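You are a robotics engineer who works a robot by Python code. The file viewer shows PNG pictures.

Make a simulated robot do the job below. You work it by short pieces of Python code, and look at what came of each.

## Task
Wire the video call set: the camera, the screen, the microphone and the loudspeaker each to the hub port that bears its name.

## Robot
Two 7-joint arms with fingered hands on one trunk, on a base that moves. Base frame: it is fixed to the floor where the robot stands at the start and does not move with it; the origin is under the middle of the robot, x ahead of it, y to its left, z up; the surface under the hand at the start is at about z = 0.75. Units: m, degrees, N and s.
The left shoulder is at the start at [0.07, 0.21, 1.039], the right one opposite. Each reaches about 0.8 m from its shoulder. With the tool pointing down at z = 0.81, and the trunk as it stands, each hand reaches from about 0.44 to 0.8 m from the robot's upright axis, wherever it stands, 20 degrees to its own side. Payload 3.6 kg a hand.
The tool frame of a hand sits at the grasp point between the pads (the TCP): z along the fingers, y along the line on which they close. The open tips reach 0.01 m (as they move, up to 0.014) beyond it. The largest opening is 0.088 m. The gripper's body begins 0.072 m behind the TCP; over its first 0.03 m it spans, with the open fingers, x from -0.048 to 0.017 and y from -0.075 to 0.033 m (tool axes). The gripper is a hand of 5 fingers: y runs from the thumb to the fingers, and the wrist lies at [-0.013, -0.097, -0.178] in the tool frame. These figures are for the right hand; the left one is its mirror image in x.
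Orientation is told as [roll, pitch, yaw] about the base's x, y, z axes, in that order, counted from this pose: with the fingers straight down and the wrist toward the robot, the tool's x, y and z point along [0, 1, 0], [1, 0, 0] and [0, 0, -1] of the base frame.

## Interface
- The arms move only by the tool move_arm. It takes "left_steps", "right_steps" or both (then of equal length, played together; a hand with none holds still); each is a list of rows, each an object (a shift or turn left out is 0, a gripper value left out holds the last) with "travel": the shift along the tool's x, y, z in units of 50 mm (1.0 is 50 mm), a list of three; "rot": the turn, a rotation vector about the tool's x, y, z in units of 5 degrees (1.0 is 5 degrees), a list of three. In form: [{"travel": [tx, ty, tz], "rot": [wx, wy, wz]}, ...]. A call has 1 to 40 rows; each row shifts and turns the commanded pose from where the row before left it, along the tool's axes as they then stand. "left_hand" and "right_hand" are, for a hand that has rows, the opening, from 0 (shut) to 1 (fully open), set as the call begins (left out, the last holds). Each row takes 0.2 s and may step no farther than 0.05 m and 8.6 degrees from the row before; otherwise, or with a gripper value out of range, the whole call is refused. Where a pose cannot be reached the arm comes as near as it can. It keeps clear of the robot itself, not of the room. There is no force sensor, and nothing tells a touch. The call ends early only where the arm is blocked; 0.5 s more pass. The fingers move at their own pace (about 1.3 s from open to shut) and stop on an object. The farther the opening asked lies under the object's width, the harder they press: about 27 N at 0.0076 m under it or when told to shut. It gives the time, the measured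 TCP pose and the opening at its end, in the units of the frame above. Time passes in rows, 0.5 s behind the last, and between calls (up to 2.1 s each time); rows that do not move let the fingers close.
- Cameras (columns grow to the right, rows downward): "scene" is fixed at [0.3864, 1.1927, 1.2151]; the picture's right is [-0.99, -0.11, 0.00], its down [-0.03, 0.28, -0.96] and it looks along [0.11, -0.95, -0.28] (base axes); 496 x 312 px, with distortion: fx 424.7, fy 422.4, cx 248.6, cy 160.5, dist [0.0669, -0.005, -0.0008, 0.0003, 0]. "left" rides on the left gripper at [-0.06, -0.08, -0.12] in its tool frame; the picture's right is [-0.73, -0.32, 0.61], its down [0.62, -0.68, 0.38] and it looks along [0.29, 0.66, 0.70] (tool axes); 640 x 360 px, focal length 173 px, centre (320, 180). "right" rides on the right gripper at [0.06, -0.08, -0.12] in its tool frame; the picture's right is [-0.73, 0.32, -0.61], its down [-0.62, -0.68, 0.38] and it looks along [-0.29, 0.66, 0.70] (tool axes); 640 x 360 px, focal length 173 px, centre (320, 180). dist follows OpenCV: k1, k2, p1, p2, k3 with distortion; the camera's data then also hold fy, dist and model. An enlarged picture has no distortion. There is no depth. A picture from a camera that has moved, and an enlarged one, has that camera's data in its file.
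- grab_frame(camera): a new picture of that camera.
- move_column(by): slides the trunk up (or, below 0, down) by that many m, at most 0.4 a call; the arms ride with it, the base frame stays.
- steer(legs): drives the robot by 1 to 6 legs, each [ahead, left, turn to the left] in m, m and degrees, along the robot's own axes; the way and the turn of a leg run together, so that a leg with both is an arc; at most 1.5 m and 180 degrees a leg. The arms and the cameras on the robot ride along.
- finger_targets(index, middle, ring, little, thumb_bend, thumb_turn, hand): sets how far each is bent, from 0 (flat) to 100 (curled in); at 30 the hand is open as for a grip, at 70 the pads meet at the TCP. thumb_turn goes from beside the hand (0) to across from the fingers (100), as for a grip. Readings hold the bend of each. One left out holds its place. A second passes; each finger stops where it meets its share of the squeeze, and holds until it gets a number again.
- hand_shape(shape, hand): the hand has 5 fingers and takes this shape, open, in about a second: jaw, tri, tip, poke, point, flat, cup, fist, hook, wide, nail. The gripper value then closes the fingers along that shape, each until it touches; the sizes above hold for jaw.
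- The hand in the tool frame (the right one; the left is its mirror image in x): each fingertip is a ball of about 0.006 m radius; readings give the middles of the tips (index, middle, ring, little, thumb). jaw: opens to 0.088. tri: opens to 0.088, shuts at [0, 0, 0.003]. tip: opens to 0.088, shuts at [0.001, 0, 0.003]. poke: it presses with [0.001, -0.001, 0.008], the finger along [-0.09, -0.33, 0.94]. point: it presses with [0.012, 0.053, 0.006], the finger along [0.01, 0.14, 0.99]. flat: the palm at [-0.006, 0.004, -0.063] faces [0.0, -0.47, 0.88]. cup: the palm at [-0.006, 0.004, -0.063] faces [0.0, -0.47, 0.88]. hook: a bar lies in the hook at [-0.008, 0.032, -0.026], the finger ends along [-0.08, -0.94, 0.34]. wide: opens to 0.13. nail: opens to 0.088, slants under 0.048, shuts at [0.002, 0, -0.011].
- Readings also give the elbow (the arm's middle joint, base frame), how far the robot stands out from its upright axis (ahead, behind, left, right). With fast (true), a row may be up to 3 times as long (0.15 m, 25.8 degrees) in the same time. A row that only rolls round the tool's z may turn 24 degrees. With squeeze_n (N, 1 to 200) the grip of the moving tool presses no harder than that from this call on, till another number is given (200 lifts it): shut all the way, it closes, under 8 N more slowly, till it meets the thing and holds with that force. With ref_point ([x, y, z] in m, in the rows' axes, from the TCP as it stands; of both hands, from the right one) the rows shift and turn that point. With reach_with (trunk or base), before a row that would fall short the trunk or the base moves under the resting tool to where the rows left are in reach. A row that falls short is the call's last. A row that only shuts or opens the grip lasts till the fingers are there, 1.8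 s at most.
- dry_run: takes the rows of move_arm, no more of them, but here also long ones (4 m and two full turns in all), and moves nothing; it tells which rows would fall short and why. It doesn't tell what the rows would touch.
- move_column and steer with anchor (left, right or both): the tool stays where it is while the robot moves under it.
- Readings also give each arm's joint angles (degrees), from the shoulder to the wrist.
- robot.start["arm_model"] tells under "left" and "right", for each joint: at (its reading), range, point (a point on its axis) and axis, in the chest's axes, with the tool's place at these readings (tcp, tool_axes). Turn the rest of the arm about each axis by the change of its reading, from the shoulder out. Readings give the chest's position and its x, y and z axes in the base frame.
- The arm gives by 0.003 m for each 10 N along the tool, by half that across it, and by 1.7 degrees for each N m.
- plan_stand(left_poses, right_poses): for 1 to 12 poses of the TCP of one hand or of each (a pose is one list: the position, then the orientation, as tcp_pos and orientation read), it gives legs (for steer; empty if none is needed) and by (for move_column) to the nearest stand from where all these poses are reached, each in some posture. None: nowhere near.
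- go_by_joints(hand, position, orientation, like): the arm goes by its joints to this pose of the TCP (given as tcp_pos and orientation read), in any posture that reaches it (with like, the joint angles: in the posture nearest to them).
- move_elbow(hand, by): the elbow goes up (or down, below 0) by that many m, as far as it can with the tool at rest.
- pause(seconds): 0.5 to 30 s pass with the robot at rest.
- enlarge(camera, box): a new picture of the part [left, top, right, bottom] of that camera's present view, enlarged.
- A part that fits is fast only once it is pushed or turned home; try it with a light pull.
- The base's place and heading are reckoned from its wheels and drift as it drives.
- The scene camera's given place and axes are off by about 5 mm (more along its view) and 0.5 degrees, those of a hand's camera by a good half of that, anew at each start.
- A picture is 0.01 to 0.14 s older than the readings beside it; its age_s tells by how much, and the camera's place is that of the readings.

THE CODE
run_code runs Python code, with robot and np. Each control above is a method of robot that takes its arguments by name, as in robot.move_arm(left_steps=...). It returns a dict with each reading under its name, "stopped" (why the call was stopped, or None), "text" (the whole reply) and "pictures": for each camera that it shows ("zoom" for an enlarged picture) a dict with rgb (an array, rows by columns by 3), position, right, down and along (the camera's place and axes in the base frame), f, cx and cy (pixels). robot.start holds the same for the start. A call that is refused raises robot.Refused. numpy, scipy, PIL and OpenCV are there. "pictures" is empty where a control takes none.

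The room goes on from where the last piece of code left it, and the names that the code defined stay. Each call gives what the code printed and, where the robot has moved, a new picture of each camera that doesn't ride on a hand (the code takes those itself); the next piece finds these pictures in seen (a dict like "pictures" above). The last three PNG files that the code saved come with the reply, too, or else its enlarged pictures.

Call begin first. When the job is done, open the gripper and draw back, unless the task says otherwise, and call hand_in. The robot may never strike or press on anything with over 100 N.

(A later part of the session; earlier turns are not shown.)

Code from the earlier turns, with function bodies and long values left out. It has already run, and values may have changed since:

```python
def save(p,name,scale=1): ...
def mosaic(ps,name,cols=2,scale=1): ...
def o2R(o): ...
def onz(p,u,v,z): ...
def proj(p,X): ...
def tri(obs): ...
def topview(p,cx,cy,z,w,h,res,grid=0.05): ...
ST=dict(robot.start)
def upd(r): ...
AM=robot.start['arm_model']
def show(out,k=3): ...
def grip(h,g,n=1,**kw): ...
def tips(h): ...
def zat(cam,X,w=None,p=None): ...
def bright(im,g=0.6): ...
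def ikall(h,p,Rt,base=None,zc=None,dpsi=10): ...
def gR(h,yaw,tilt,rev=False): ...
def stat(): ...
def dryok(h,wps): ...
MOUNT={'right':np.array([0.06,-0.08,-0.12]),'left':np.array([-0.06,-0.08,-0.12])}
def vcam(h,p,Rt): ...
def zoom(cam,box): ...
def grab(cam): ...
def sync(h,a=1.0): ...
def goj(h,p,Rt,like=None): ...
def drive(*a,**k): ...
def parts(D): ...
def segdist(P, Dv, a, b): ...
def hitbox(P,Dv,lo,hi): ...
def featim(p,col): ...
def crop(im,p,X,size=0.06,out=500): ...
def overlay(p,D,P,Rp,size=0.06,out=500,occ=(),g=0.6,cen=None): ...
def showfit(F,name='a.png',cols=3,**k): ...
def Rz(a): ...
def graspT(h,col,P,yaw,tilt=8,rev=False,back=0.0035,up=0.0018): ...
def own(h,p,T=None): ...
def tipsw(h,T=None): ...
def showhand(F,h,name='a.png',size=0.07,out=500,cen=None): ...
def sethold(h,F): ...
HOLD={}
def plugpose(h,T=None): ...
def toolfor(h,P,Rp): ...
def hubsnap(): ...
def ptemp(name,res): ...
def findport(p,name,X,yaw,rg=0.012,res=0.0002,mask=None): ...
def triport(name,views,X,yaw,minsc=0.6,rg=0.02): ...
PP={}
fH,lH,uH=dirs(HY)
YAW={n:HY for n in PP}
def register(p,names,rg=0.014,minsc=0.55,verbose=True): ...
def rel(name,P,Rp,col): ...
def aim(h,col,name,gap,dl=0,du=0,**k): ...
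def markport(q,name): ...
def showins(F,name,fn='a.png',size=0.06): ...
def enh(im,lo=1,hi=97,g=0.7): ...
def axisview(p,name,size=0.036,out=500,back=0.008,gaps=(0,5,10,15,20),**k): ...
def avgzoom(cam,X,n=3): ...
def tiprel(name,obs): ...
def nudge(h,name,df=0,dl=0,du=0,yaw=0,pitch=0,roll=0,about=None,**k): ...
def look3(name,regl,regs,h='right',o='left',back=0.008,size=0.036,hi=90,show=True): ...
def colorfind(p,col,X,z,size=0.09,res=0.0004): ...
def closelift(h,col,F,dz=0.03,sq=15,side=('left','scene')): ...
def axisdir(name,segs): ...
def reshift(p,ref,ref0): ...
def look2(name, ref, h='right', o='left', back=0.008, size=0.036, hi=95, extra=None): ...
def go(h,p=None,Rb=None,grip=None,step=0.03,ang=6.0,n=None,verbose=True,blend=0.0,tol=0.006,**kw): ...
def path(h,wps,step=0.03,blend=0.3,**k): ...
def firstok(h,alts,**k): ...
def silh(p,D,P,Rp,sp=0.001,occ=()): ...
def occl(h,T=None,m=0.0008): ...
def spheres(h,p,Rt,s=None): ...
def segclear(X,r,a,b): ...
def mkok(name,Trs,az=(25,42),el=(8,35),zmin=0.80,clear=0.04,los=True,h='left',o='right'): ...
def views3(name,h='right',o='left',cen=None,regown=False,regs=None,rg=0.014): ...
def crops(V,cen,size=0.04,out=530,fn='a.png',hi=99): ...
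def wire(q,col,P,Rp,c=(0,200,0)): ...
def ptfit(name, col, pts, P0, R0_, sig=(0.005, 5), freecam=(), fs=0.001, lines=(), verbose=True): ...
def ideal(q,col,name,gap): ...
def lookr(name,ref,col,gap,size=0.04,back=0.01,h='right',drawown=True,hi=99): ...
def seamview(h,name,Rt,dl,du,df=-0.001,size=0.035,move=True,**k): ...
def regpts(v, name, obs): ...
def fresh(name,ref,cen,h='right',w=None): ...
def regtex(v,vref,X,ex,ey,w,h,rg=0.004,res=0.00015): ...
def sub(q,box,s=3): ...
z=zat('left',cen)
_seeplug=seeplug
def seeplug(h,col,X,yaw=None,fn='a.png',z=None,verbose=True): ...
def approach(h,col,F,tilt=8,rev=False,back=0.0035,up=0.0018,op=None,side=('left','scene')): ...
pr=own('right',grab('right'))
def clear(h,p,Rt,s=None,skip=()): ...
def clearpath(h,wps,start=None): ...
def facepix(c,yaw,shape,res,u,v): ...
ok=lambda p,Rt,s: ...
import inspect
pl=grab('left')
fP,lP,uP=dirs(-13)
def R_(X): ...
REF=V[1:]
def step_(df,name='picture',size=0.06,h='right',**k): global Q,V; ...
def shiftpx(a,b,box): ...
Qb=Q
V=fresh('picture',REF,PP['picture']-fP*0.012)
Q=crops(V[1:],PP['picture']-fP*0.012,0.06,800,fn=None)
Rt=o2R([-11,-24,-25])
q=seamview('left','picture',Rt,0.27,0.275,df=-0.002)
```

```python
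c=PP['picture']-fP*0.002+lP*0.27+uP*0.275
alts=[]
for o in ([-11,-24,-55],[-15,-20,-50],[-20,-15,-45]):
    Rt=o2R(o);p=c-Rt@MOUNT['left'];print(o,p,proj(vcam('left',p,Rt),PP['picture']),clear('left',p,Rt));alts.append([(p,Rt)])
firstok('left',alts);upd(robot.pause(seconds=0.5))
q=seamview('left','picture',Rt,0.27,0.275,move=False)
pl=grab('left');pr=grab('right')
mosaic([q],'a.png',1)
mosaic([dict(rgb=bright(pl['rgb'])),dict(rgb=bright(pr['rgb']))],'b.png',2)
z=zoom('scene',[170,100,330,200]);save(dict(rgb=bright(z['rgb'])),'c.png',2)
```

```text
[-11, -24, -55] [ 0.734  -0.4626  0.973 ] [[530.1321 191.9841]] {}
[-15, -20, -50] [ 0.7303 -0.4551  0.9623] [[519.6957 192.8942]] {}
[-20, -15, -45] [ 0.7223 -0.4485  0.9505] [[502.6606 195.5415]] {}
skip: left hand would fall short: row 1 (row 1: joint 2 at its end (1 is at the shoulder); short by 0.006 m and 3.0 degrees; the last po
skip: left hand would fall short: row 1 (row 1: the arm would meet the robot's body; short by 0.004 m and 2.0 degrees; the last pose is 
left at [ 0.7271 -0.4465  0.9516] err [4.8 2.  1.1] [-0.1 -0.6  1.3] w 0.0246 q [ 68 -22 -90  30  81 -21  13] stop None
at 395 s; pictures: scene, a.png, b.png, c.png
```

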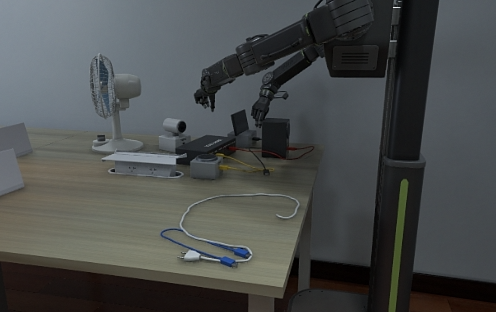

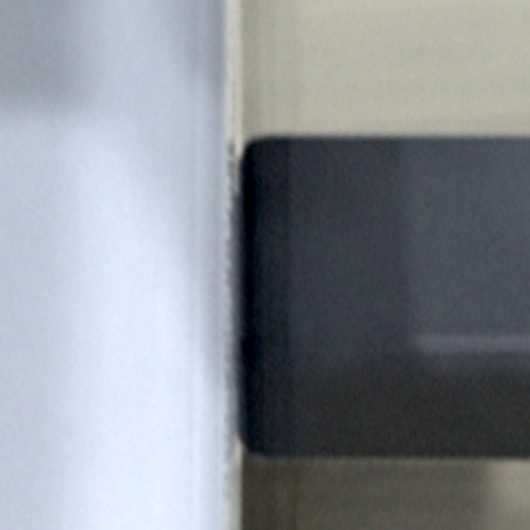

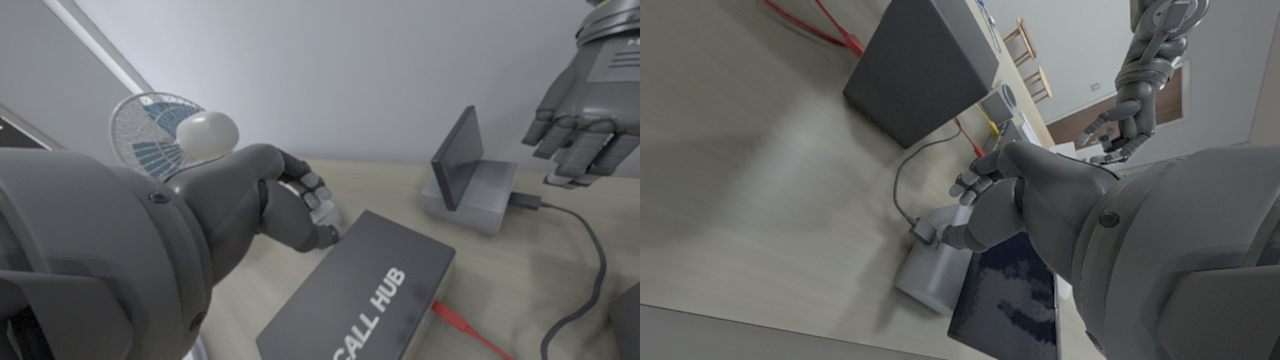

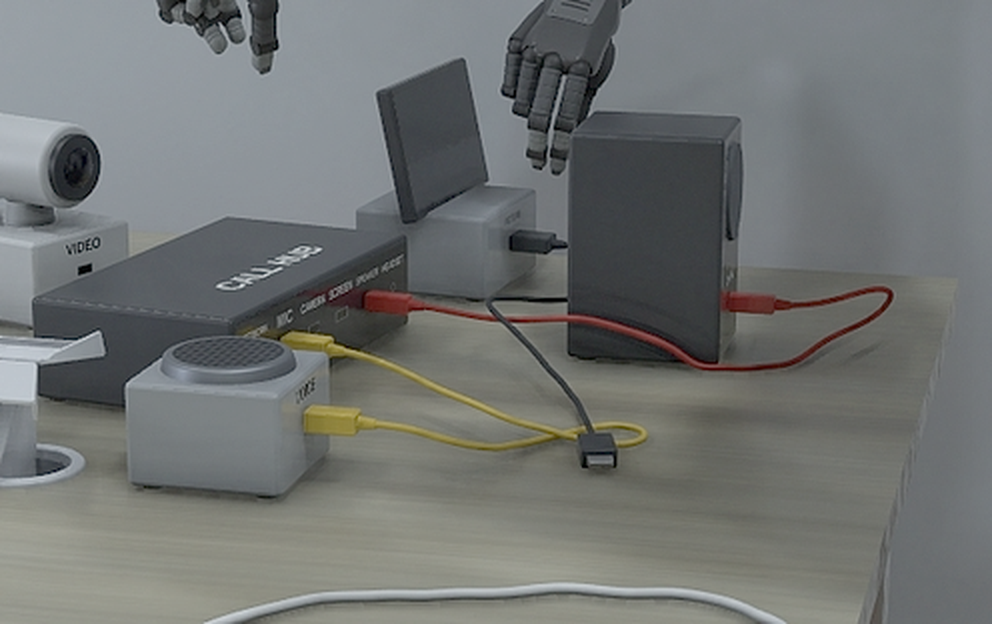

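```python
sync('left')
firstok('left',[[([0.70,-0.36,0.98],[-11,-24,-25]),([0.76,-0.28,0.99],[0,-15,10])],[([0.70,-0.36,0.98],[-11,-24,-25]),([0.72,-0.28,1.0],[0,-15,0])]])
upd(robot.pause(seconds=0.5))
pl=grab('left');save(dict(rgb=bright(pl['rgb'])),'b.png',2)
PP['video']=np.array([0.857,-0.522,0.783]);YAW['video']=-27.5
print(proj(pl,PP['video']))
stat()
```

```text
left at [ 0.698  -0.3606  0.983 ] err [-2.  -0.6  3. ] [-0.1  0.  -0.3] w 0.0246 q [ 64   0 -90  83   6 -56  85] stop None
left at [ 0.7578 -0.2797  0.9897] err [-2.2  0.3 -0.3] [-0.1  0.1  0.1] w 0.0246 q [  84  -10 -108   67   39  -81  106] stop None
[[561.3391 142.9287]]
left [0.7577, -0.2801, 0.9896] [0.0, -15.0, 10.0] q [84.4, -10.5, -107.9, 66.5, 38.9, -81.5, 106.0] elb [0.5511, -0.0158, 1.2274] w 0.0246
right [0.5411, -0.6341, 0.8513] [-11.4, -0.2, 77.8] q [44.3, 76.0, -79.0, 66.4, 140.7, -57.8, -125.8] elb [0.2765, -0.622, 1.196] w 0.0264
base [0.1789, -0.1127, -5.4] chest [0.181, -0.1134, 1.2643] t 399.4
at 399 s; pictures: scene, b.png
```

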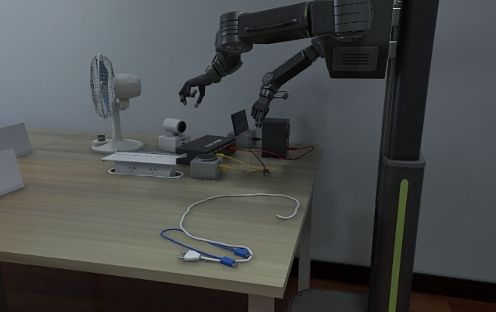

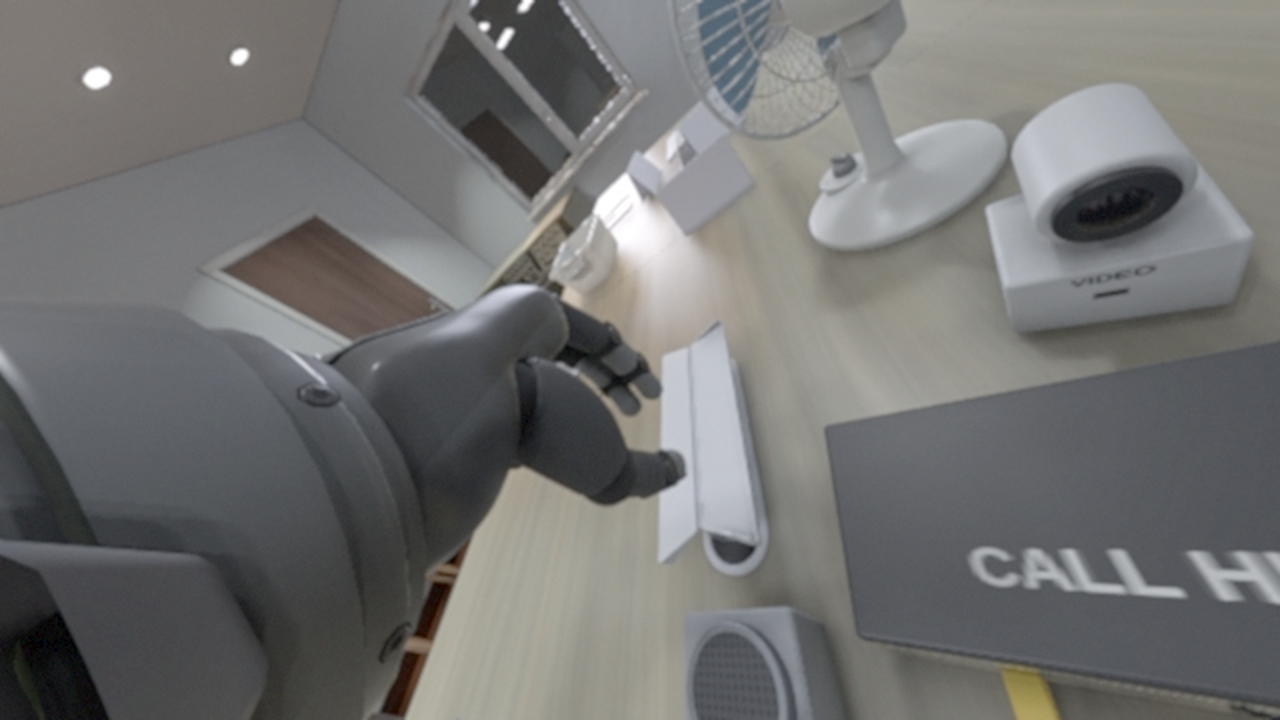

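```python
zv=zat('left',PP['video']+[0,0,0.03],w=200);zs=zat('scene',PP['video']+[0,0,0.03])
zv1=zat('left',PP['video'])
r=triport('video',[zv1,zs],PP['video'],-27.5);print(r)
Q=crops([zv,zs],PP['video']+[0,0,0.03],0.16,800,fn=None);mosaic(Q,'a.png',2)
```

```text
video [ 0.8557 -0.5157  0.7815] [0.0006, 0.0006] [0.96, 0.93]
[ 0.8557 -0.5157  0.7815]
at 399 s; pictures: a.png
```

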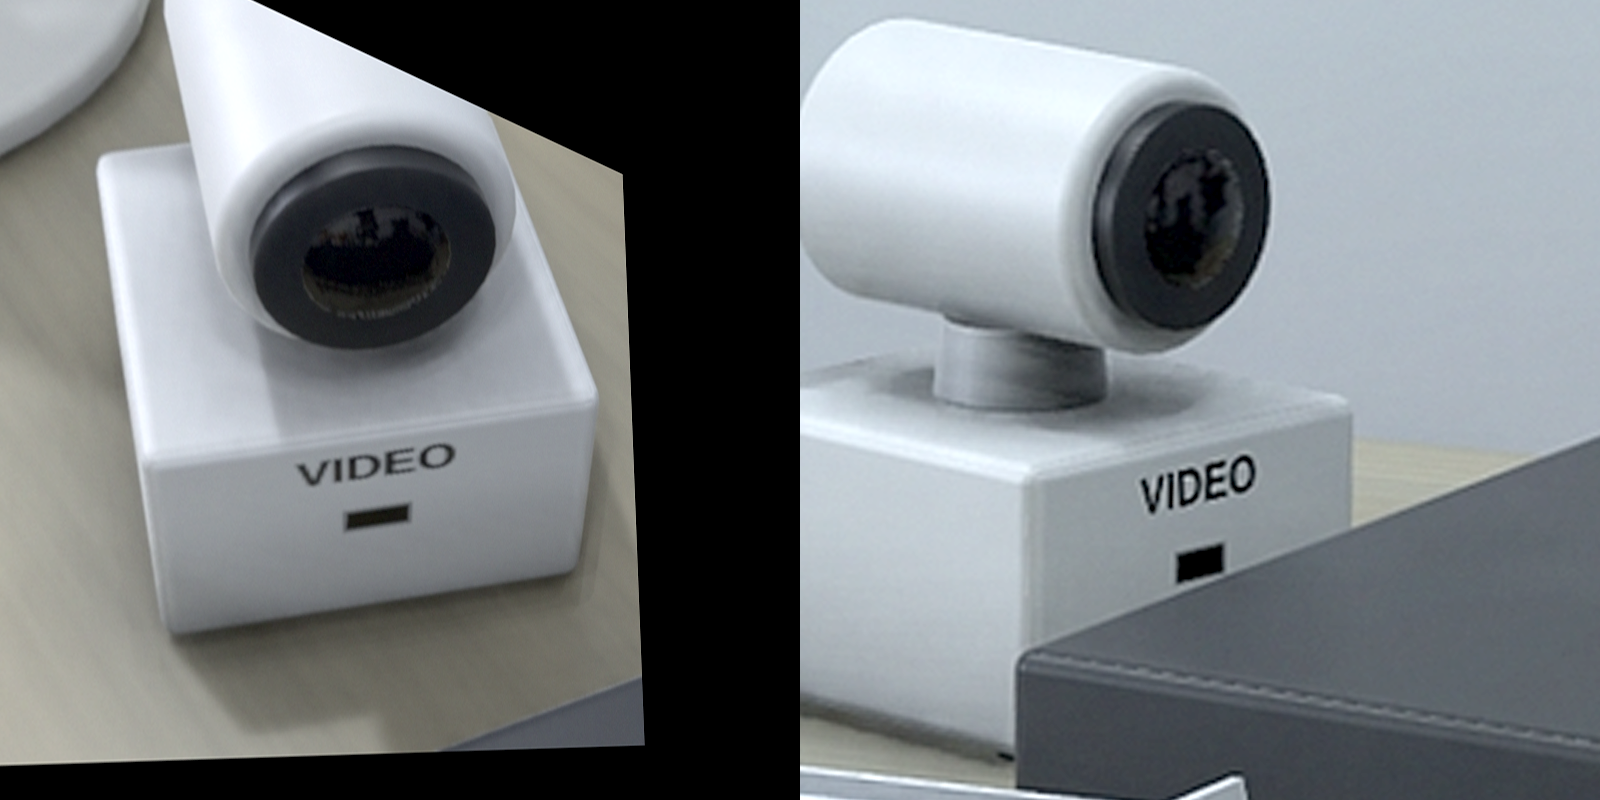

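```python
PP['video']=r
ql,qs=Q
regpts(zv,'video',[(ql,378,517,(0,0))]);regpts(zs,'video',[(qs,400,563,(0,0))])
Rv=lambda X:np.round(Rz(YAW['video']).T@(X-PP['video'])*1000,1)
for nm,a,b in (('top left corner',(152,465),(230,478)),('top right corner',(592,398),(548,404)),('lens centre',(376,258),(392,218))):
    X,e=tri([(ql,*a),(qs,*b)]);print(nm,Rv(X),e)
# heading from level edges in the left view
for z_,a,b in ((PP['video'][2]+0.0255,(165,469),(580,402)),(0.7535,(185,632),(565,572))):
    A,B=onz(ql,*a,z_),onz(ql,*b,z_);d=A-B;print('yaw',np.degrees(np.arctan2(d[1],d[0]))-90,Rv(A),Rv(B))
A,B=onz(pl,413.5,213.5,0.81),onz(pl,639,171.5,0.81);print('hub rear edge',A,B,Rv(A),Rv(B))
```

```text
shift [-0.51  0.03 -0.35] [0. 0. 0.]
shift [0.55 0.04 0.45] [0. 0. 0.]
top left corner [ 2.9 45.4 24.5] [0.0005, 0.0005]
top right corner [  1.4 -45.2  25.1] [0.0003, 0.0003]
lens centre [ 3.4 -0.6 70.1] [0.0004, 0.0004]
yaw -26.813833708578464 [-0.2 42.9 25.5] [  0.8 -42.3  25.5]
yaw -28.027211749354464 [ -0.7  43.1 -28. ] [ -1.4 -42.5 -28. ]
hub rear edge [ 0.834  -0.3215  0.81  ] [ 0.7793 -0.5131  0.81  ] [-108.9  162.2   28.5] [-69.  -33.   28.5]
at 399 s; pictures: none, as the robot has not moved
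```

```python
YAW['video']=-27.7
sync('left');sync('right')
firstok('left',[[([0.70,-0.05,1.06],[0,-10,0]),([0.62,0.18,1.10],[0,-5,-5])]])
wr=[([0.535,-0.62,0.96],[-8,0,72]),([0.55,-0.45,1.0],[0,0,35]),([0.52,-0.25,0.97],[0,0,5])]
clearpath('right',wr)
firstok('right',[wr])
upd(robot.pause(seconds=0.5))
pr=grab('right');save(dict(rgb=bright(pr['rgb'])),'b.png',2)
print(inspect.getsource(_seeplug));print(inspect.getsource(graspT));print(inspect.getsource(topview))
```

```text
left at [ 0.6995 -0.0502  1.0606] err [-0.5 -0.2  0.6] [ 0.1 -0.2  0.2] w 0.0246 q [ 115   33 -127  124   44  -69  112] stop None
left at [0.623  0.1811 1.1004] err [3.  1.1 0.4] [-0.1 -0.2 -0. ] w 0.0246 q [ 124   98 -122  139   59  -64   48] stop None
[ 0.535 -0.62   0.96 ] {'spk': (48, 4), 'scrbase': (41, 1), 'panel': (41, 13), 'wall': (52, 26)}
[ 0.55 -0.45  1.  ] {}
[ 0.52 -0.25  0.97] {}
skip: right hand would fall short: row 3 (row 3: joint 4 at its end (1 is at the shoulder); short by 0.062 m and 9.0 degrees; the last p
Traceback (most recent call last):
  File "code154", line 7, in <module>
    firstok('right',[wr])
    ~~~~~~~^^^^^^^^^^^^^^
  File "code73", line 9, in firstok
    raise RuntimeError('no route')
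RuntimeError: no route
at 404 s; pictures: scene
```

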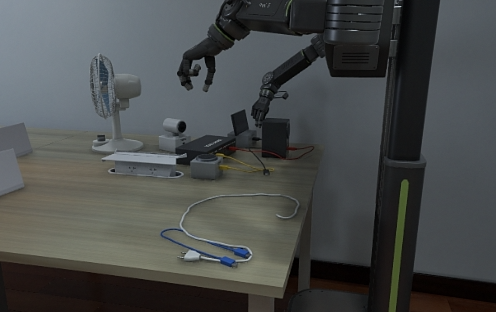

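```python
wr=[([0.535,-0.62,0.96],[-8,0,72]),([0.58,-0.47,1.0],[0,0,35]),([0.66,-0.30,1.0],[0,0,0])]
firstok('right',[wr,wr[:2]])
upd(robot.pause(seconds=0.5))
pr=grab('right');save(dict(rgb=bright(pr['rgb'])),'b.png',2)
stat()
```

```text
right at [ 0.5352 -0.6201  0.9595] err [ 0.2 -0.1 -0.5] [-0.3  0.3 -0.1] w 0.0264 q [  51   88  -74   84  132  -61 -103] stop None
right at [ 0.5818 -0.4678  1.0002] err [1.8 2.2 0.2] [-0.   0.4 -0.1] w 0.0264 q [ 53  86 -68 117  89 -41 -13] stop None
right at [ 0.662  -0.2998  1.0013] err [2.  0.2 1.3] [ 0.1 -0.2  0.1] w 0.0264 q [ 63  50 -76 121  38 -76  66] stop None
left [0.6215, 0.1816, 1.1006] [-0.1, -5.2, -4.9] q [121.9, 97.5, -119.6, 138.8, 58.5, -64.1, 48.9] elb [0.2891, 0.4013, 1.2463] w 0.0246
right [0.6615, -0.2999, 1.0007] [0.1, -0.3, 0.2] q [62.6, 50.0, -75.8, 120.9, 37.8, -76.1, 66.3] elb [0.4047, -0.557, 1.1769] w 0.0264
base [0.1789, -0.1127, -5.4] chest [0.1812, -0.1087, 1.2674] t 411.0
at 411 s; pictures: scene, b.png
```

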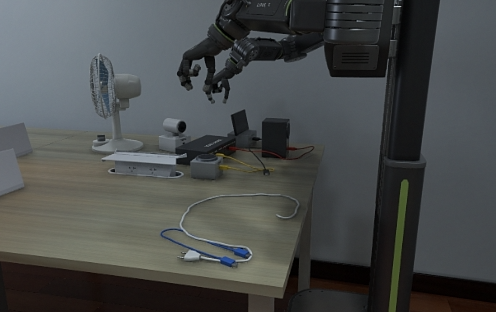

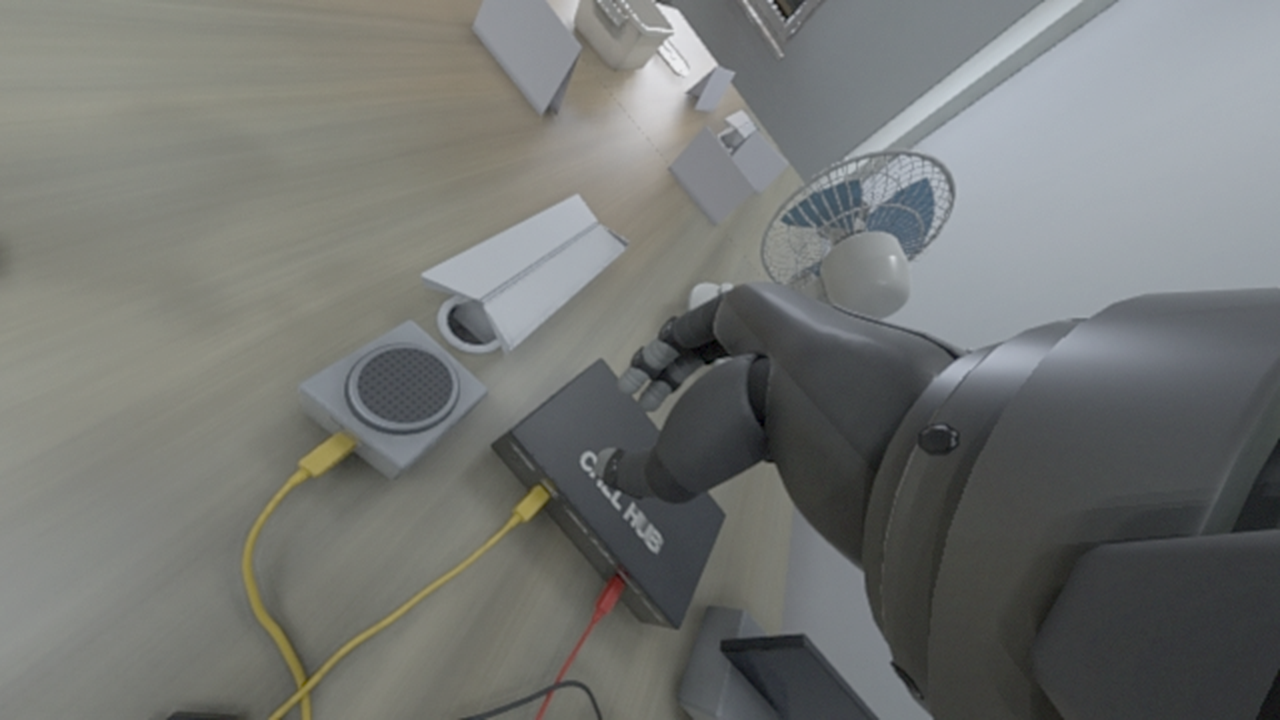

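```python
drive(0.051,0.147,35)
stat()
b=[0.051,0.147,35]
for nm,T in (('K2',graspT('right','black',np.array([0.467,-0.185,0.757]),100,8)),('hub',graspT('right','black',PP['hSCR'],-16.3,8))):
    for zc in(1.17,1.22,1.26):
        print(nm,zc);show(ikall('right',*T,b,zc),3)
```

```text
base [0.053, 0.1446, 34.9] stop None
left [0.2003, 0.6535, 1.1011] [-0.2, -5.1, 35.3] q [121.9, 97.5, -119.6, 138.8, 58.5, -64.1, 48.9] elb [-0.1896, 0.607, 1.2486] w 0.0246
right [0.543, 0.3134, 1.0002] [0.1, -0.1, 40.4] q [62.6, 50.0, -75.8, 120.9, 37.8, -76.1, 66.3] elb [0.5153, -0.0508, 1.1744] w 0.0264
base [0.053, 0.1446, 34.9] chest [0.0548, 0.147, 1.2681] t 415.5
K2 1.17
[  4. 106. -99. 110. 106.  42.   8.] e 0.000 0.0 marg 34 elb [ 0.39 -0.24  1.23]
[-24. 107. -77. 110. 109.  50.  12.] e 0.000 0.0 marg 31 elb [ 0.42 -0.22  1.22]
[  30.  109. -117.  110.  103.   34.    5.] e 0.000 0.0 marg 30 elb [ 0.36 -0.26  1.23]
K2 1.22
[ -8.  97. -88. 102. 108.  45.   8.] e 0.000 0.0 marg 36 elb [ 0.4  -0.24  1.23]
[ -42.    9.   58.  102. -114.   56.  146.] e 0.000 0.0 marg 24 elb [ 0.11 -0.15  0.99]
[-42.   9.  58. 102.  66. -56. -34.] e 0.000 0.0 marg 24 elb [ 0.11 -0.15  0.99]
K2 1.26
[ -40.    9.   55.   94. -113.   51.  140.] e 0.000 0.0 marg 26 elb [ 0.12 -0.15  1.02]
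[-40.   9.  55.  94.  67. -51. -40.] e 0.000 0.0 marg 26 elb [ 0.12 -0.15  1.02]
[ -34.    6.   61.   94. -117.   58.  136.] e 0.000 0.0 marg 23 elb [ 0.13 -0.12  1.  ]
hub 1.17
[  53.   40.  109.   51.   90.   48. -123.] e 0.000 0.0 marg 33 elb [ 0.49 -0.07  1.03]
[ 53.  40. 109.  51. -90. -48.  57.] e 0.000 0.0 marg 33 elb [ 0.49 -0.07  1.03]
[  58.   42.  115.   51.   80.   43. -122.] e 0.000 0.0 marg 32 elb [ 0.5  -0.07  1.05]
hub 1.22
[  42.   43.  110.   37.   92.   47. -111.] e 0.000 0.0 marg 34 elb [ 0.46 -0.1   1.06]
[ 42.  43. 110.  37. -88. -47.  69.] e 0.000 0.0 marg 34 elb [ 0.46 -0.1   1.06]
[ 31.  77. -92.  37. -92.  48. -60.] e 0.000 0.0 marg 33 elb [ 0.43 -0.2   1.14]
hub 1.26
at 416 s; pictures: scene
```

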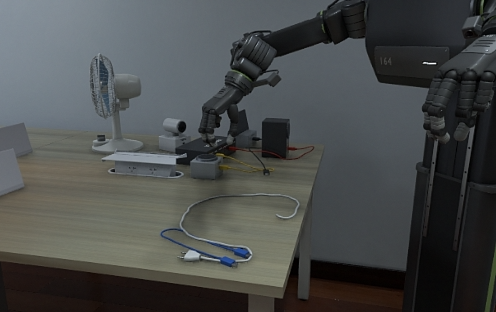

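```python
b=ST['robot x, y, heading'];print(AM['right']['range'])
def fam(h,T,b,zc,k=12,dpsi=10):
    o=[s for s in ikall(h,*T,b,zc,dpsi) if s['q'][5]<0 and s['q'][2]<0 and s['q'][1]>0]
    o.sort(key=lambda s:s['q'][0]);show(o[::max(1,len(o)//k)],99)
for nm,T in (('K2',graspT('right','black',np.array([0.467,-0.185,0.757]),100,8)),('hub',graspT('right','black',PP['hSCR'],-16.3,8))):
    print(nm);fam('right',T,b,1.17)
```

```text
[[-66.0, 170.0], [-23.0, 147.0], [-147.0, 147.0], [2.0, 144.0], [-164.0, 164.0], [-81.0, 81.0], [-172.0, 172.0]]
K2
[ -50.  110.  -59.  111.  -67.  -59. -165.] e 0.000 0.0 marg 7 elb [ 0.46 -0.19  1.21]
[ -26.  107.  -75.  111.  -71.  -51. -169.] e 0.000 0.0 marg 3 elb [ 0.43 -0.22  1.22]
[  73.  124. -138.  111.  -80.  -10.  170.] e 0.000 0.0 marg 2 elb [ 0.25 -0.3   1.2 ]
[  81.  130. -139.  111.  -51.   -2.  136.] e 0.000 0.0 marg 8 elb [ 0.22 -0.3   1.18]
[  89.  136. -139.  111.   77.   -7.    3.] e 0.000 0.0 marg 8 elb [ 0.19 -0.29  1.15]
[  96.  142. -138.  111.   80.  -15.   -6.] e 0.000 0.0 marg 5 elb [ 0.16 -0.29  1.12]
hub
[-33.  84. -10.  53.  70. -58. 123.] e 0.000 0.0 marg 23 elb [ 0.41 -0.24  1.12]
[ -2.  88. -50.  53.  78. -54. 125.] e 0.000 0.0 marg 27 elb [ 0.42 -0.23  1.14]
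[ 166.  124. -144.   53.   15.  -79.   99.] e 0.000 0.0 marg 2 elb [ 0.37 -0.21  1.01]
at 416 s; pictures: none, as the robot has not moved
```

```python
firstok('right',[[([0.60,0.08,1.03],[0,0,5])]])
goj('right',[0.6,-0.12,1.04],[0,0,-25],like=[20,110,-40,110,50,-65,120]);stat()
upd(robot.move_column(by=1.17-ST['chest'][2] if 'chest' in ST else -0.095));sync('left');sync('right');stat()
pg,Rg=graspT('right','black',np.array([0.467,-0.185,0.757]),100,8);ph,Rh=graspT('right','black',PP['hSCR']-fH*0.03,-16.3,8)
w=[(pg+[0,0,0.12],Rg),(pg,Rg),(pg+[0,0,0.08],Rg),([0.55,-0.27,0.86],gR('right',45,8)),(ph+[0,0,0.07],Rh),(ph,Rh)]
print(dryok('right',w))
```

```text
right at [0.6005 0.0791 1.0297] err [ 0.5 -0.9 -0.3] [-0.   0.1  0.2] w 0.0264 q [ 63  90 -77 135  43 -74  84] stop None
right at [0.6003, -0.1207, 1.0408] [0.0, -0.1, -25.3] q [23.2, 124.8, -59.8, 131.4, 45.9, -48.0, 110.0] elb [0.3419, -0.2324, 1.4152] stop None
left [0.2013, 0.6536, 1.1007] [-0.1, -5.1, 35.3] q [123.1, 97.3, -120.9, 138.6, 58.4, -64.1, 48.8] elb [-0.1893, 0.6031, 1.25] w 0.0246
right [0.6003, -0.1207, 1.0408] [0.0, -0.1, -25.3] q [23.2, 124.8, -59.8, 131.4, 45.9, -48.0, 110.0] elb [0.3419, -0.2324, 1.4152] w 0.0264
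base [0.0531, 0.1447, 34.9] chest [0.0519, 0.1459, 1.2691] t 419.9
left [0.2015, 0.6532, 1.0055] [-0.2, -5.2, 35.3] q [120.8, 97.2, -119.0, 138.7, 58.2, -63.6, 49.2] elb [-0.1903, 0.6051, 1.1563] w 0.0246
right [0.5989, -0.1203, 0.9444] [-0.1, -0.1, -25.3] q [22.5, 124.6, -59.6, 131.4, 45.5, -47.8, 110.7] elb [0.346, -0.2317, 1.3215] w 0.0264
base [0.053, 0.1446, 34.9] chest [0.0522, 0.1462, 1.1745] t 421.8
every row is in reach
at 422 s; pictures: scene
```

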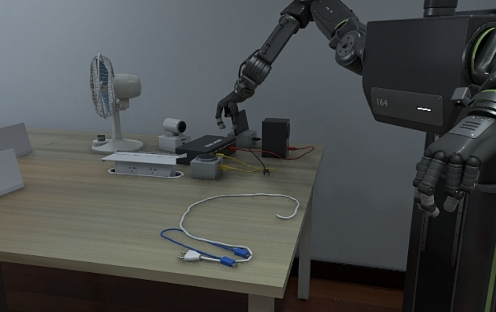

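```python
path('right',[(pg+[0.0,0,0.10],Rg)]);upd(robot.pause(seconds=0.5));stat()
pr=grab('right');X=np.array([0.467,-0.2,0.757])
im=topview(dict(pr,rgb=bright(pr['rgb'])),0.52,-0.27,0.755,0.4,0.3,0.0004);save(dict(rgb=im),'b.png')
v=own('right',zat('right',X,w=140));zs=zat('scene',X)
Q=crops([v,zs],X,0.1,800,fn=None);mosaic(Q,'a.png',2)
```

```text
right at [ 0.4714 -0.2043  0.8635] err [ 1.2 -1.2  1.7] [0.3 0.2 0.2] w 0.0264 q [  59  138 -117  122   -7    3  102] stop None
left [0.2003, 0.6522, 1.0055] [-0.2, -5.2, 35.3] q [120.7, 97.2, -119.1, 138.7, 58.1, -63.6, 49.2] elb [-0.1903, 0.6051, 1.1563] w 0.0246
right [0.4715, -0.2042, 0.8635] [8.3, 0.1, 10.1] q [59.2, 137.5, -117.0, 122.1, -6.7, 3.0, 101.6] elb [0.2049, -0.2794, 1.2717] w 0.0264
base [0.053, 0.1446, 34.9] chest [0.0522, 0.1448, 1.1755] t 425.0
at 425 s; pictures: scene, b.png, a.png
```

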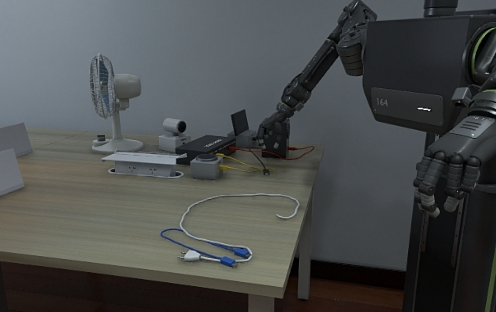

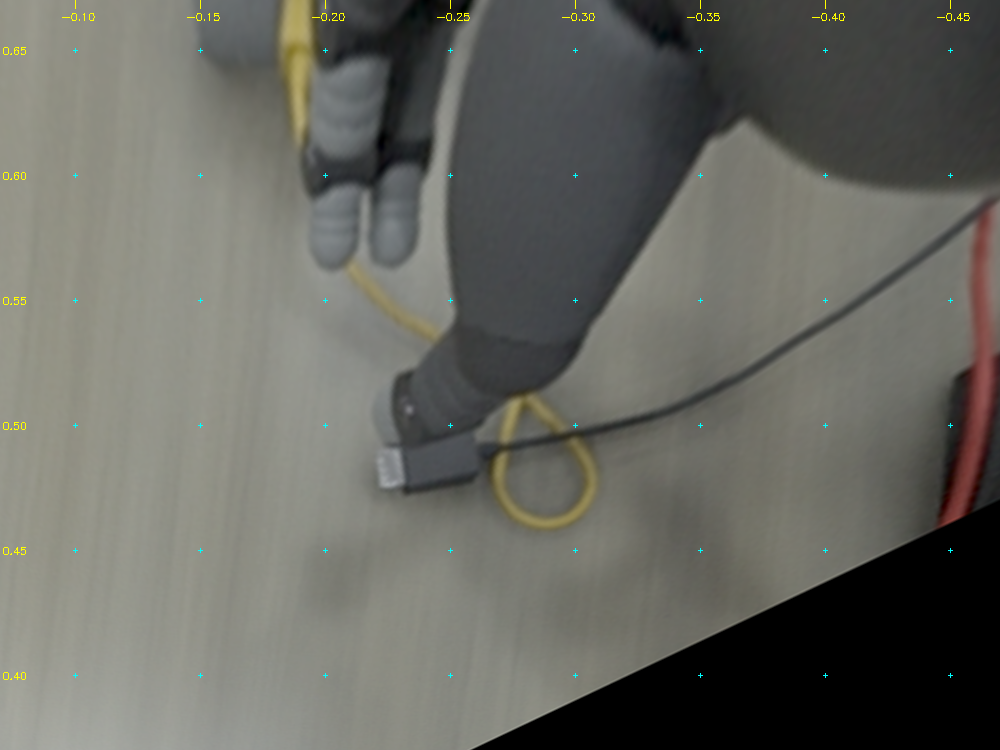

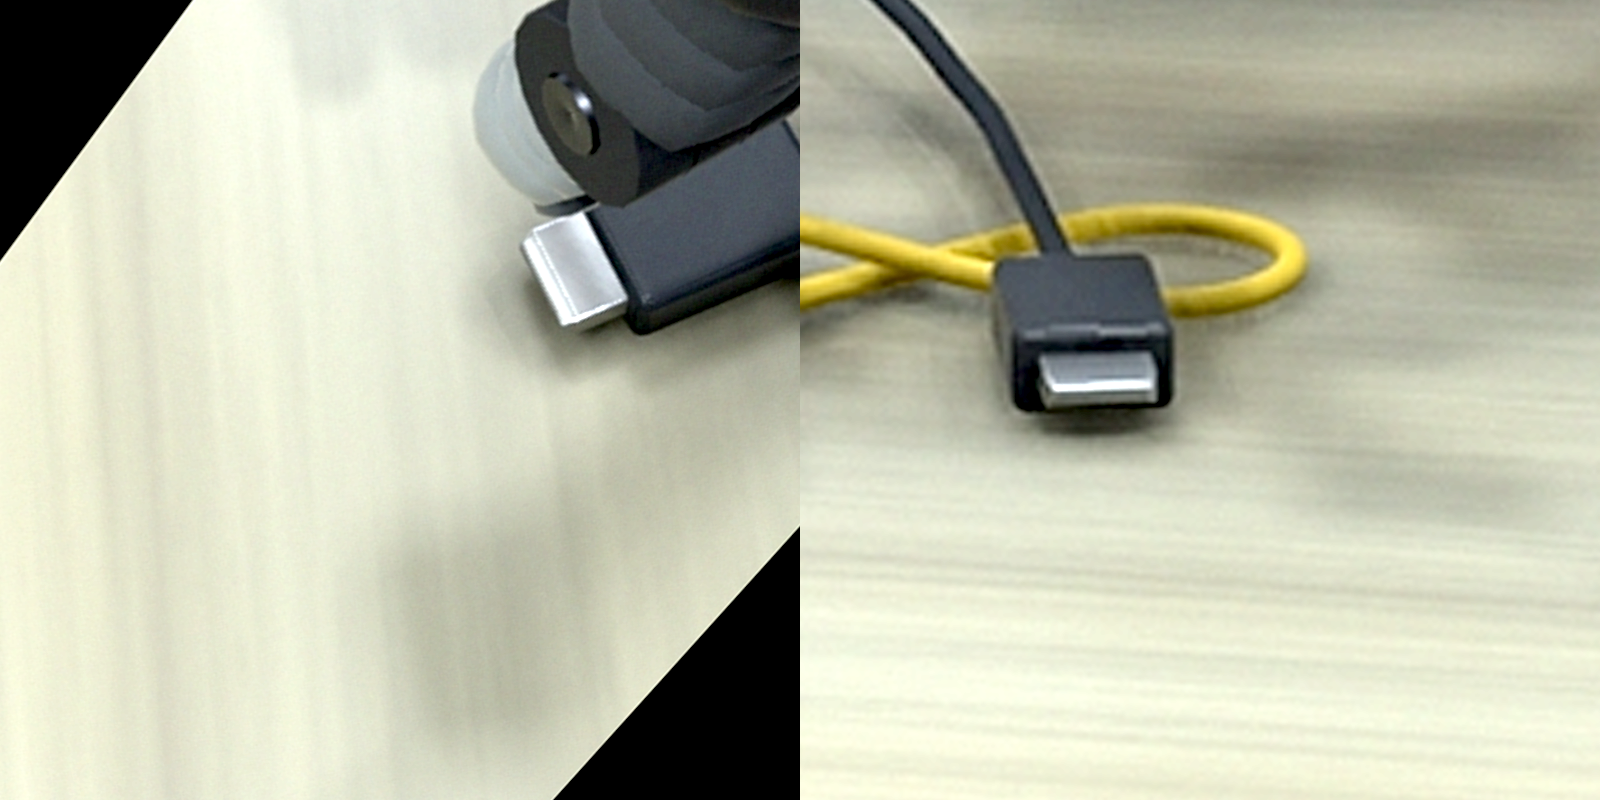

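```python
pg,Rg=graspT('right','black',np.array([0.482,-0.232,0.757]),100,8)
path('right',[(pg+[0,0,0.05],Rg)],grip=0.0295/0.088);upd(robot.pause(seconds=0.5))
F=seeplug('right','black',[0.485,-0.246,0.757],100)
print(F['P'],F['yaw']);stat()
```

```text
right at [ 0.4874 -0.2496  0.8127] err [2.2 0.5 0.9] [0.2 0.2 0.3] w 0.028 q [  71  132 -127  107   -8    9   98] stop None
black P [ 0.4815 -0.2319  0.754 ] ypr [98.6  0.   0. ] n [64] med 0.18 {} 
[ 0.4815 -0.2319  0.757 ] 98.62090361375063
left [0.2004, 0.652, 1.0056] [-0.2, -5.2, 35.3] q [120.7, 97.2, -119.1, 138.7, 58.1, -63.6, 49.2] elb [-0.1903, 0.6051, 1.1563] w 0.0246
right [0.4875, -0.2495, 0.8127] [8.1, 0.2, 10.3] q [71.2, 131.9, -127.0, 106.7, -7.5, 9.0, 97.7] elb [0.2163, -0.2908, 1.2167] w 0.028
base [0.053, 0.1446, 34.9] chest [0.0523, 0.1447, 1.1755] t 426.7
at 427 s; pictures: scene, a.png
```

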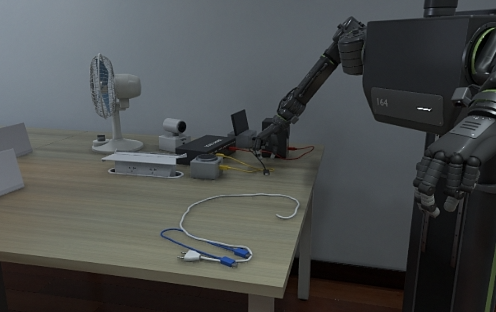

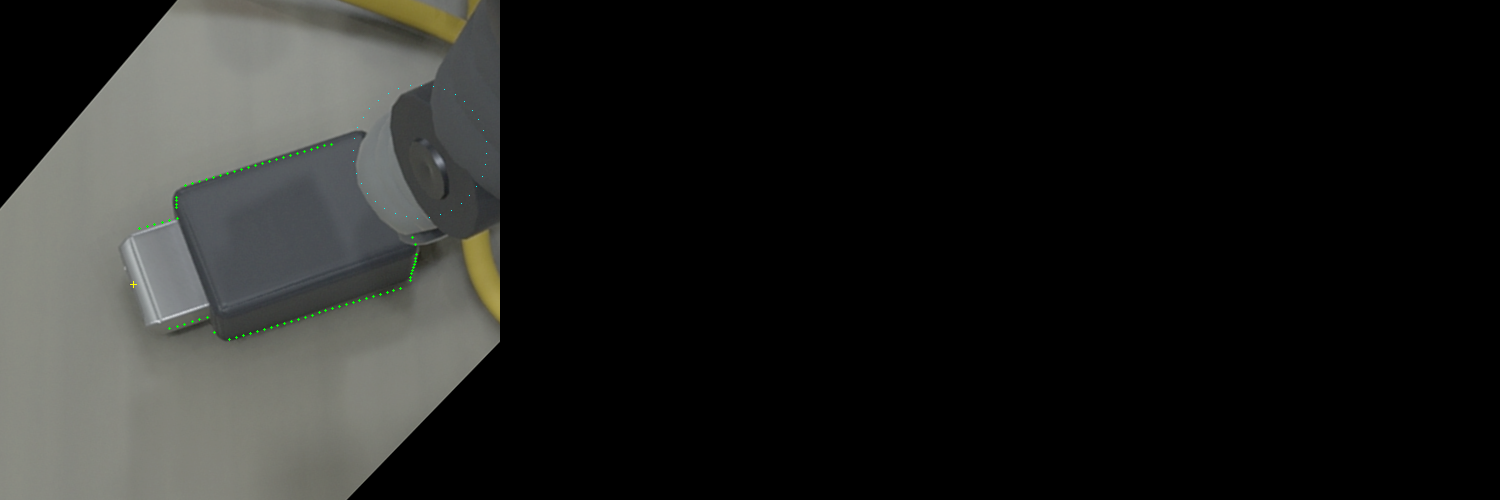

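```python
firstok('left',[[([0.45,0.3,1.0],[0,-20,-10]),([0.43,0.06,0.89],[0,-40,-13])],[([0.48,0.40,1.0],[0,-20,10]),([0.48,0.1,0.885],[0,-40,-10]),([0.43,0.06,0.89],[0,-40,-13])]])
upd(robot.pause(seconds=0.5))
F=seeplug('right','black',F['C'],F['yaw'],fn=None)
F=approach('right','black',F,tilt=8,back=0.004,up=0.0018)
```

```text
skip: left hand would fall short: row 1 (row 1: joint 4 at its end (1 is at the shoulder); short by 0.357 m and 39.0 degrees; another po
left at [0.4789 0.3999 0.9986] err [-1.1 -0.1 -1.4] [-0.   0.2 -0. ] w 0.0246 q [ 102   26 -111  122   30  -63   95] stop None
left at [0.4788 0.0997 0.8856] err [-1.2 -0.3  0.6] [0.2 0.2 0. ] w 0.0246 q [  56  -10 -109  100  -23  -72   90] stop None
left at [0.4305 0.0599 0.8892] err [ 0.5 -0.1 -0.8] [-0.  -0.2  0.1] w 0.0246 q [  43  -10 -106  105  -31  -73   79] stop None
black P [ 0.4812 -0.232   0.754 ] ypr [101.   0.   0.] n [64] med 0.13 {} 
right at [ 0.4864 -0.2519  0.7812] err [ 1.6 -1.4 -0.6] [0.2 0.1 0.1] w 0.028 q [  78  130 -133  103   -8    9   95] stop None
black P [ 0.4815 -0.2321  0.754 ] ypr [101.5   0.    0. ] n [53] med 0.09 {} 
right at [ 0.484  -0.2498  0.7676] err [-1.2  0.8 -0.2] [-0.1 -0.2 -0.1] w 0.028 q [  82  130 -137  101   -8    9   93] stop None
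black P [ 0.4832 -0.2325  0.754 ] ypr [101.7   0.    0. ] n [44] med 0.08 {} 
right at [ 0.4885 -0.2505  0.7618] err [1.5 0.5 0. ] [ 0.1 -0.1  0.1] w 0.028 q [  84  130 -138  100   -8   10   93] stop None
black P [ 0.4816 -0.2325  0.754 ] ypr [106.8   0.    0. ] n [46] med 0.25 {} 
left over [0.  0.4 0. ]
right tri w 0.028 bend [57.0, 56.0, 95.0, 97.0, 57.0, 100.0] tips [[0.0071, 0.0199, 0.0042], [-0.0068, 0.0211, 0.0034], [-0.021, -0.0061, -0.0471], [-0.0299, -0.0065, -0.0521], [-0.0004, -0.0208, 0.0023]]
at 438 s; pictures: scene, a.png
```

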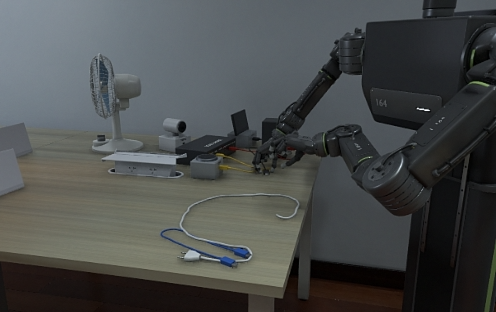

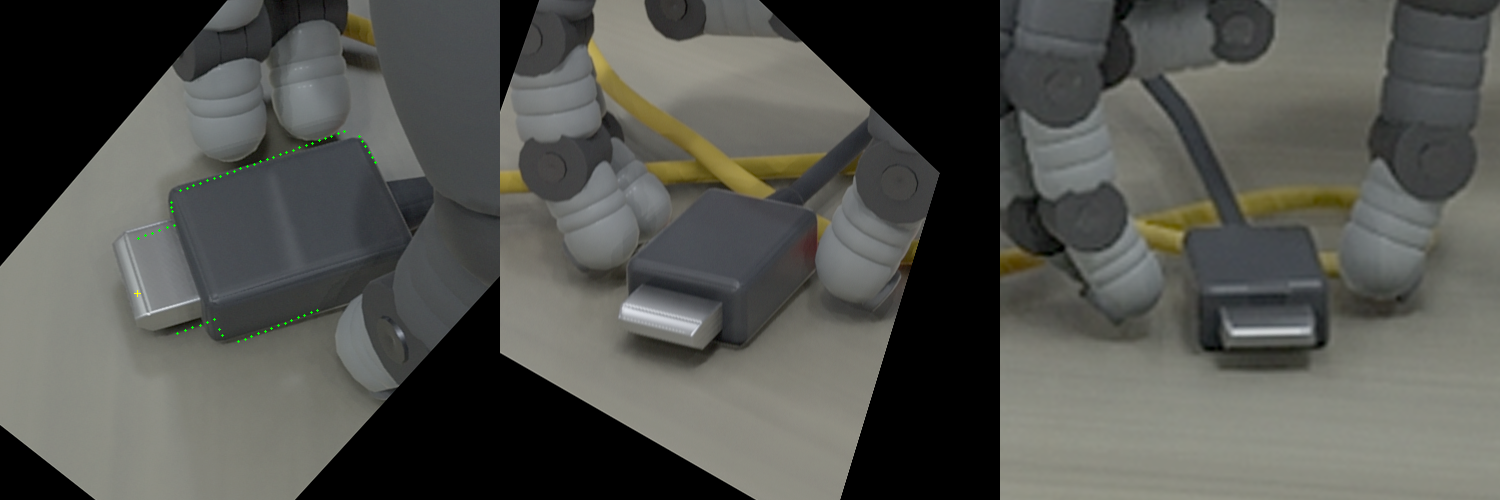

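```python
F['R']=Rz(101.6);F['yaw']=101.6;F['P']=np.array([0.4828,-0.2325,0.757]);F['C']=F['P']-F['R'][:,0]*0.0145
G=closelift('right','black',F,dz=0.03,sq=15)
print(HOLD['right'])
```

```text
right at [ 0.4875 -0.2503  0.7909] err [ 0.5  0.7 -0.9] [0.1 0.  0.3] w 0.0128 q [  76  131 -131  104   -7   10   94] stop None
right tri w 0.0128 bend [65.0, 65.0, 100.0, 100.0, 61.0, 100.0] tips [[0.0059, 0.0108, 0.0042], [-0.0071, 0.0111, 0.004], [-0.0217, -0.0044, -0.0551], [-0.031, -0.0054, -0.0587], [-0.0006, -0.017, 0.0031]]
black P [ 0.4778 -0.2323  0.787 ] ypr [104.3  -0.7   4.6] n [38 46 49] med 0.11 {} [-0.  -0.   8.4 -6.2  2.3 -6.3]
hold [ 0.0193 -0.0052  0.0075]
(array([ 0.0193, -0.0052,  0.0075]), array([[ 0.9909, -0.0335,  0.1307],
       [-0.0443, -0.9958,  0.0801],
       [ 0.1275, -0.0851, -0.9882]]))
at 441 s; pictures: scene, a.png
```

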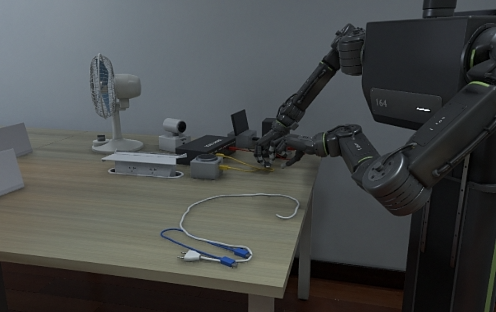

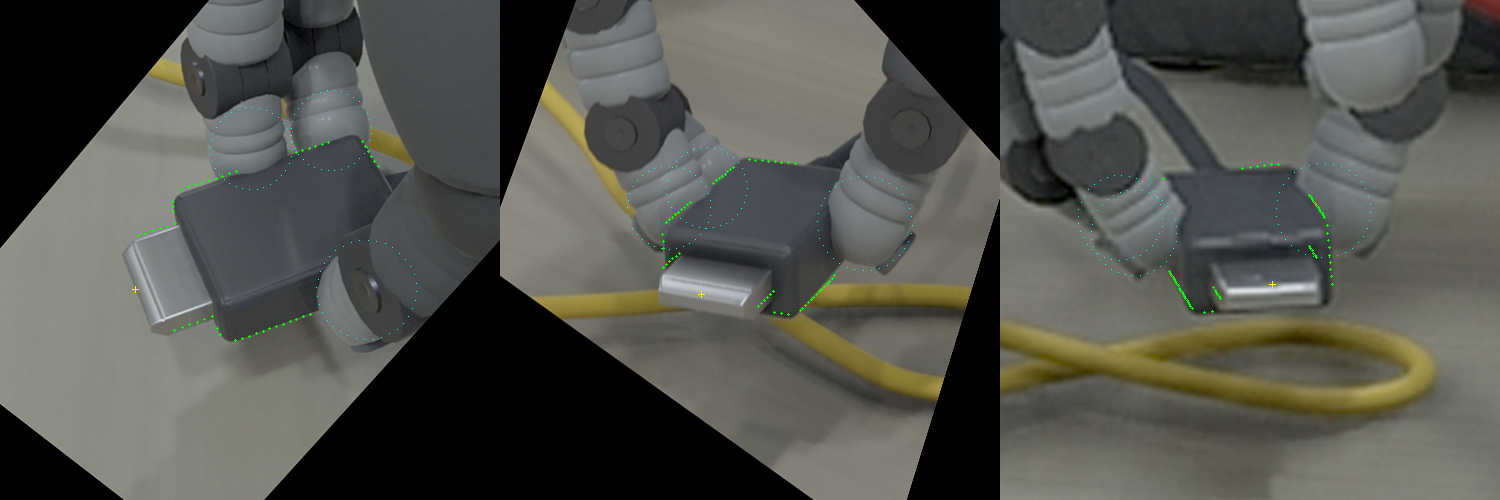

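```python
c=G['P']-G['R'][:,0]*0.005
V=[own('right',zat('right',c)),zat('left',c),zat('scene',c)]
Q=crops(V,c,0.05,800,fn=None);mosaic(Q,'a.png',2)
```

```text
at 441 s; pictures: a.png
```

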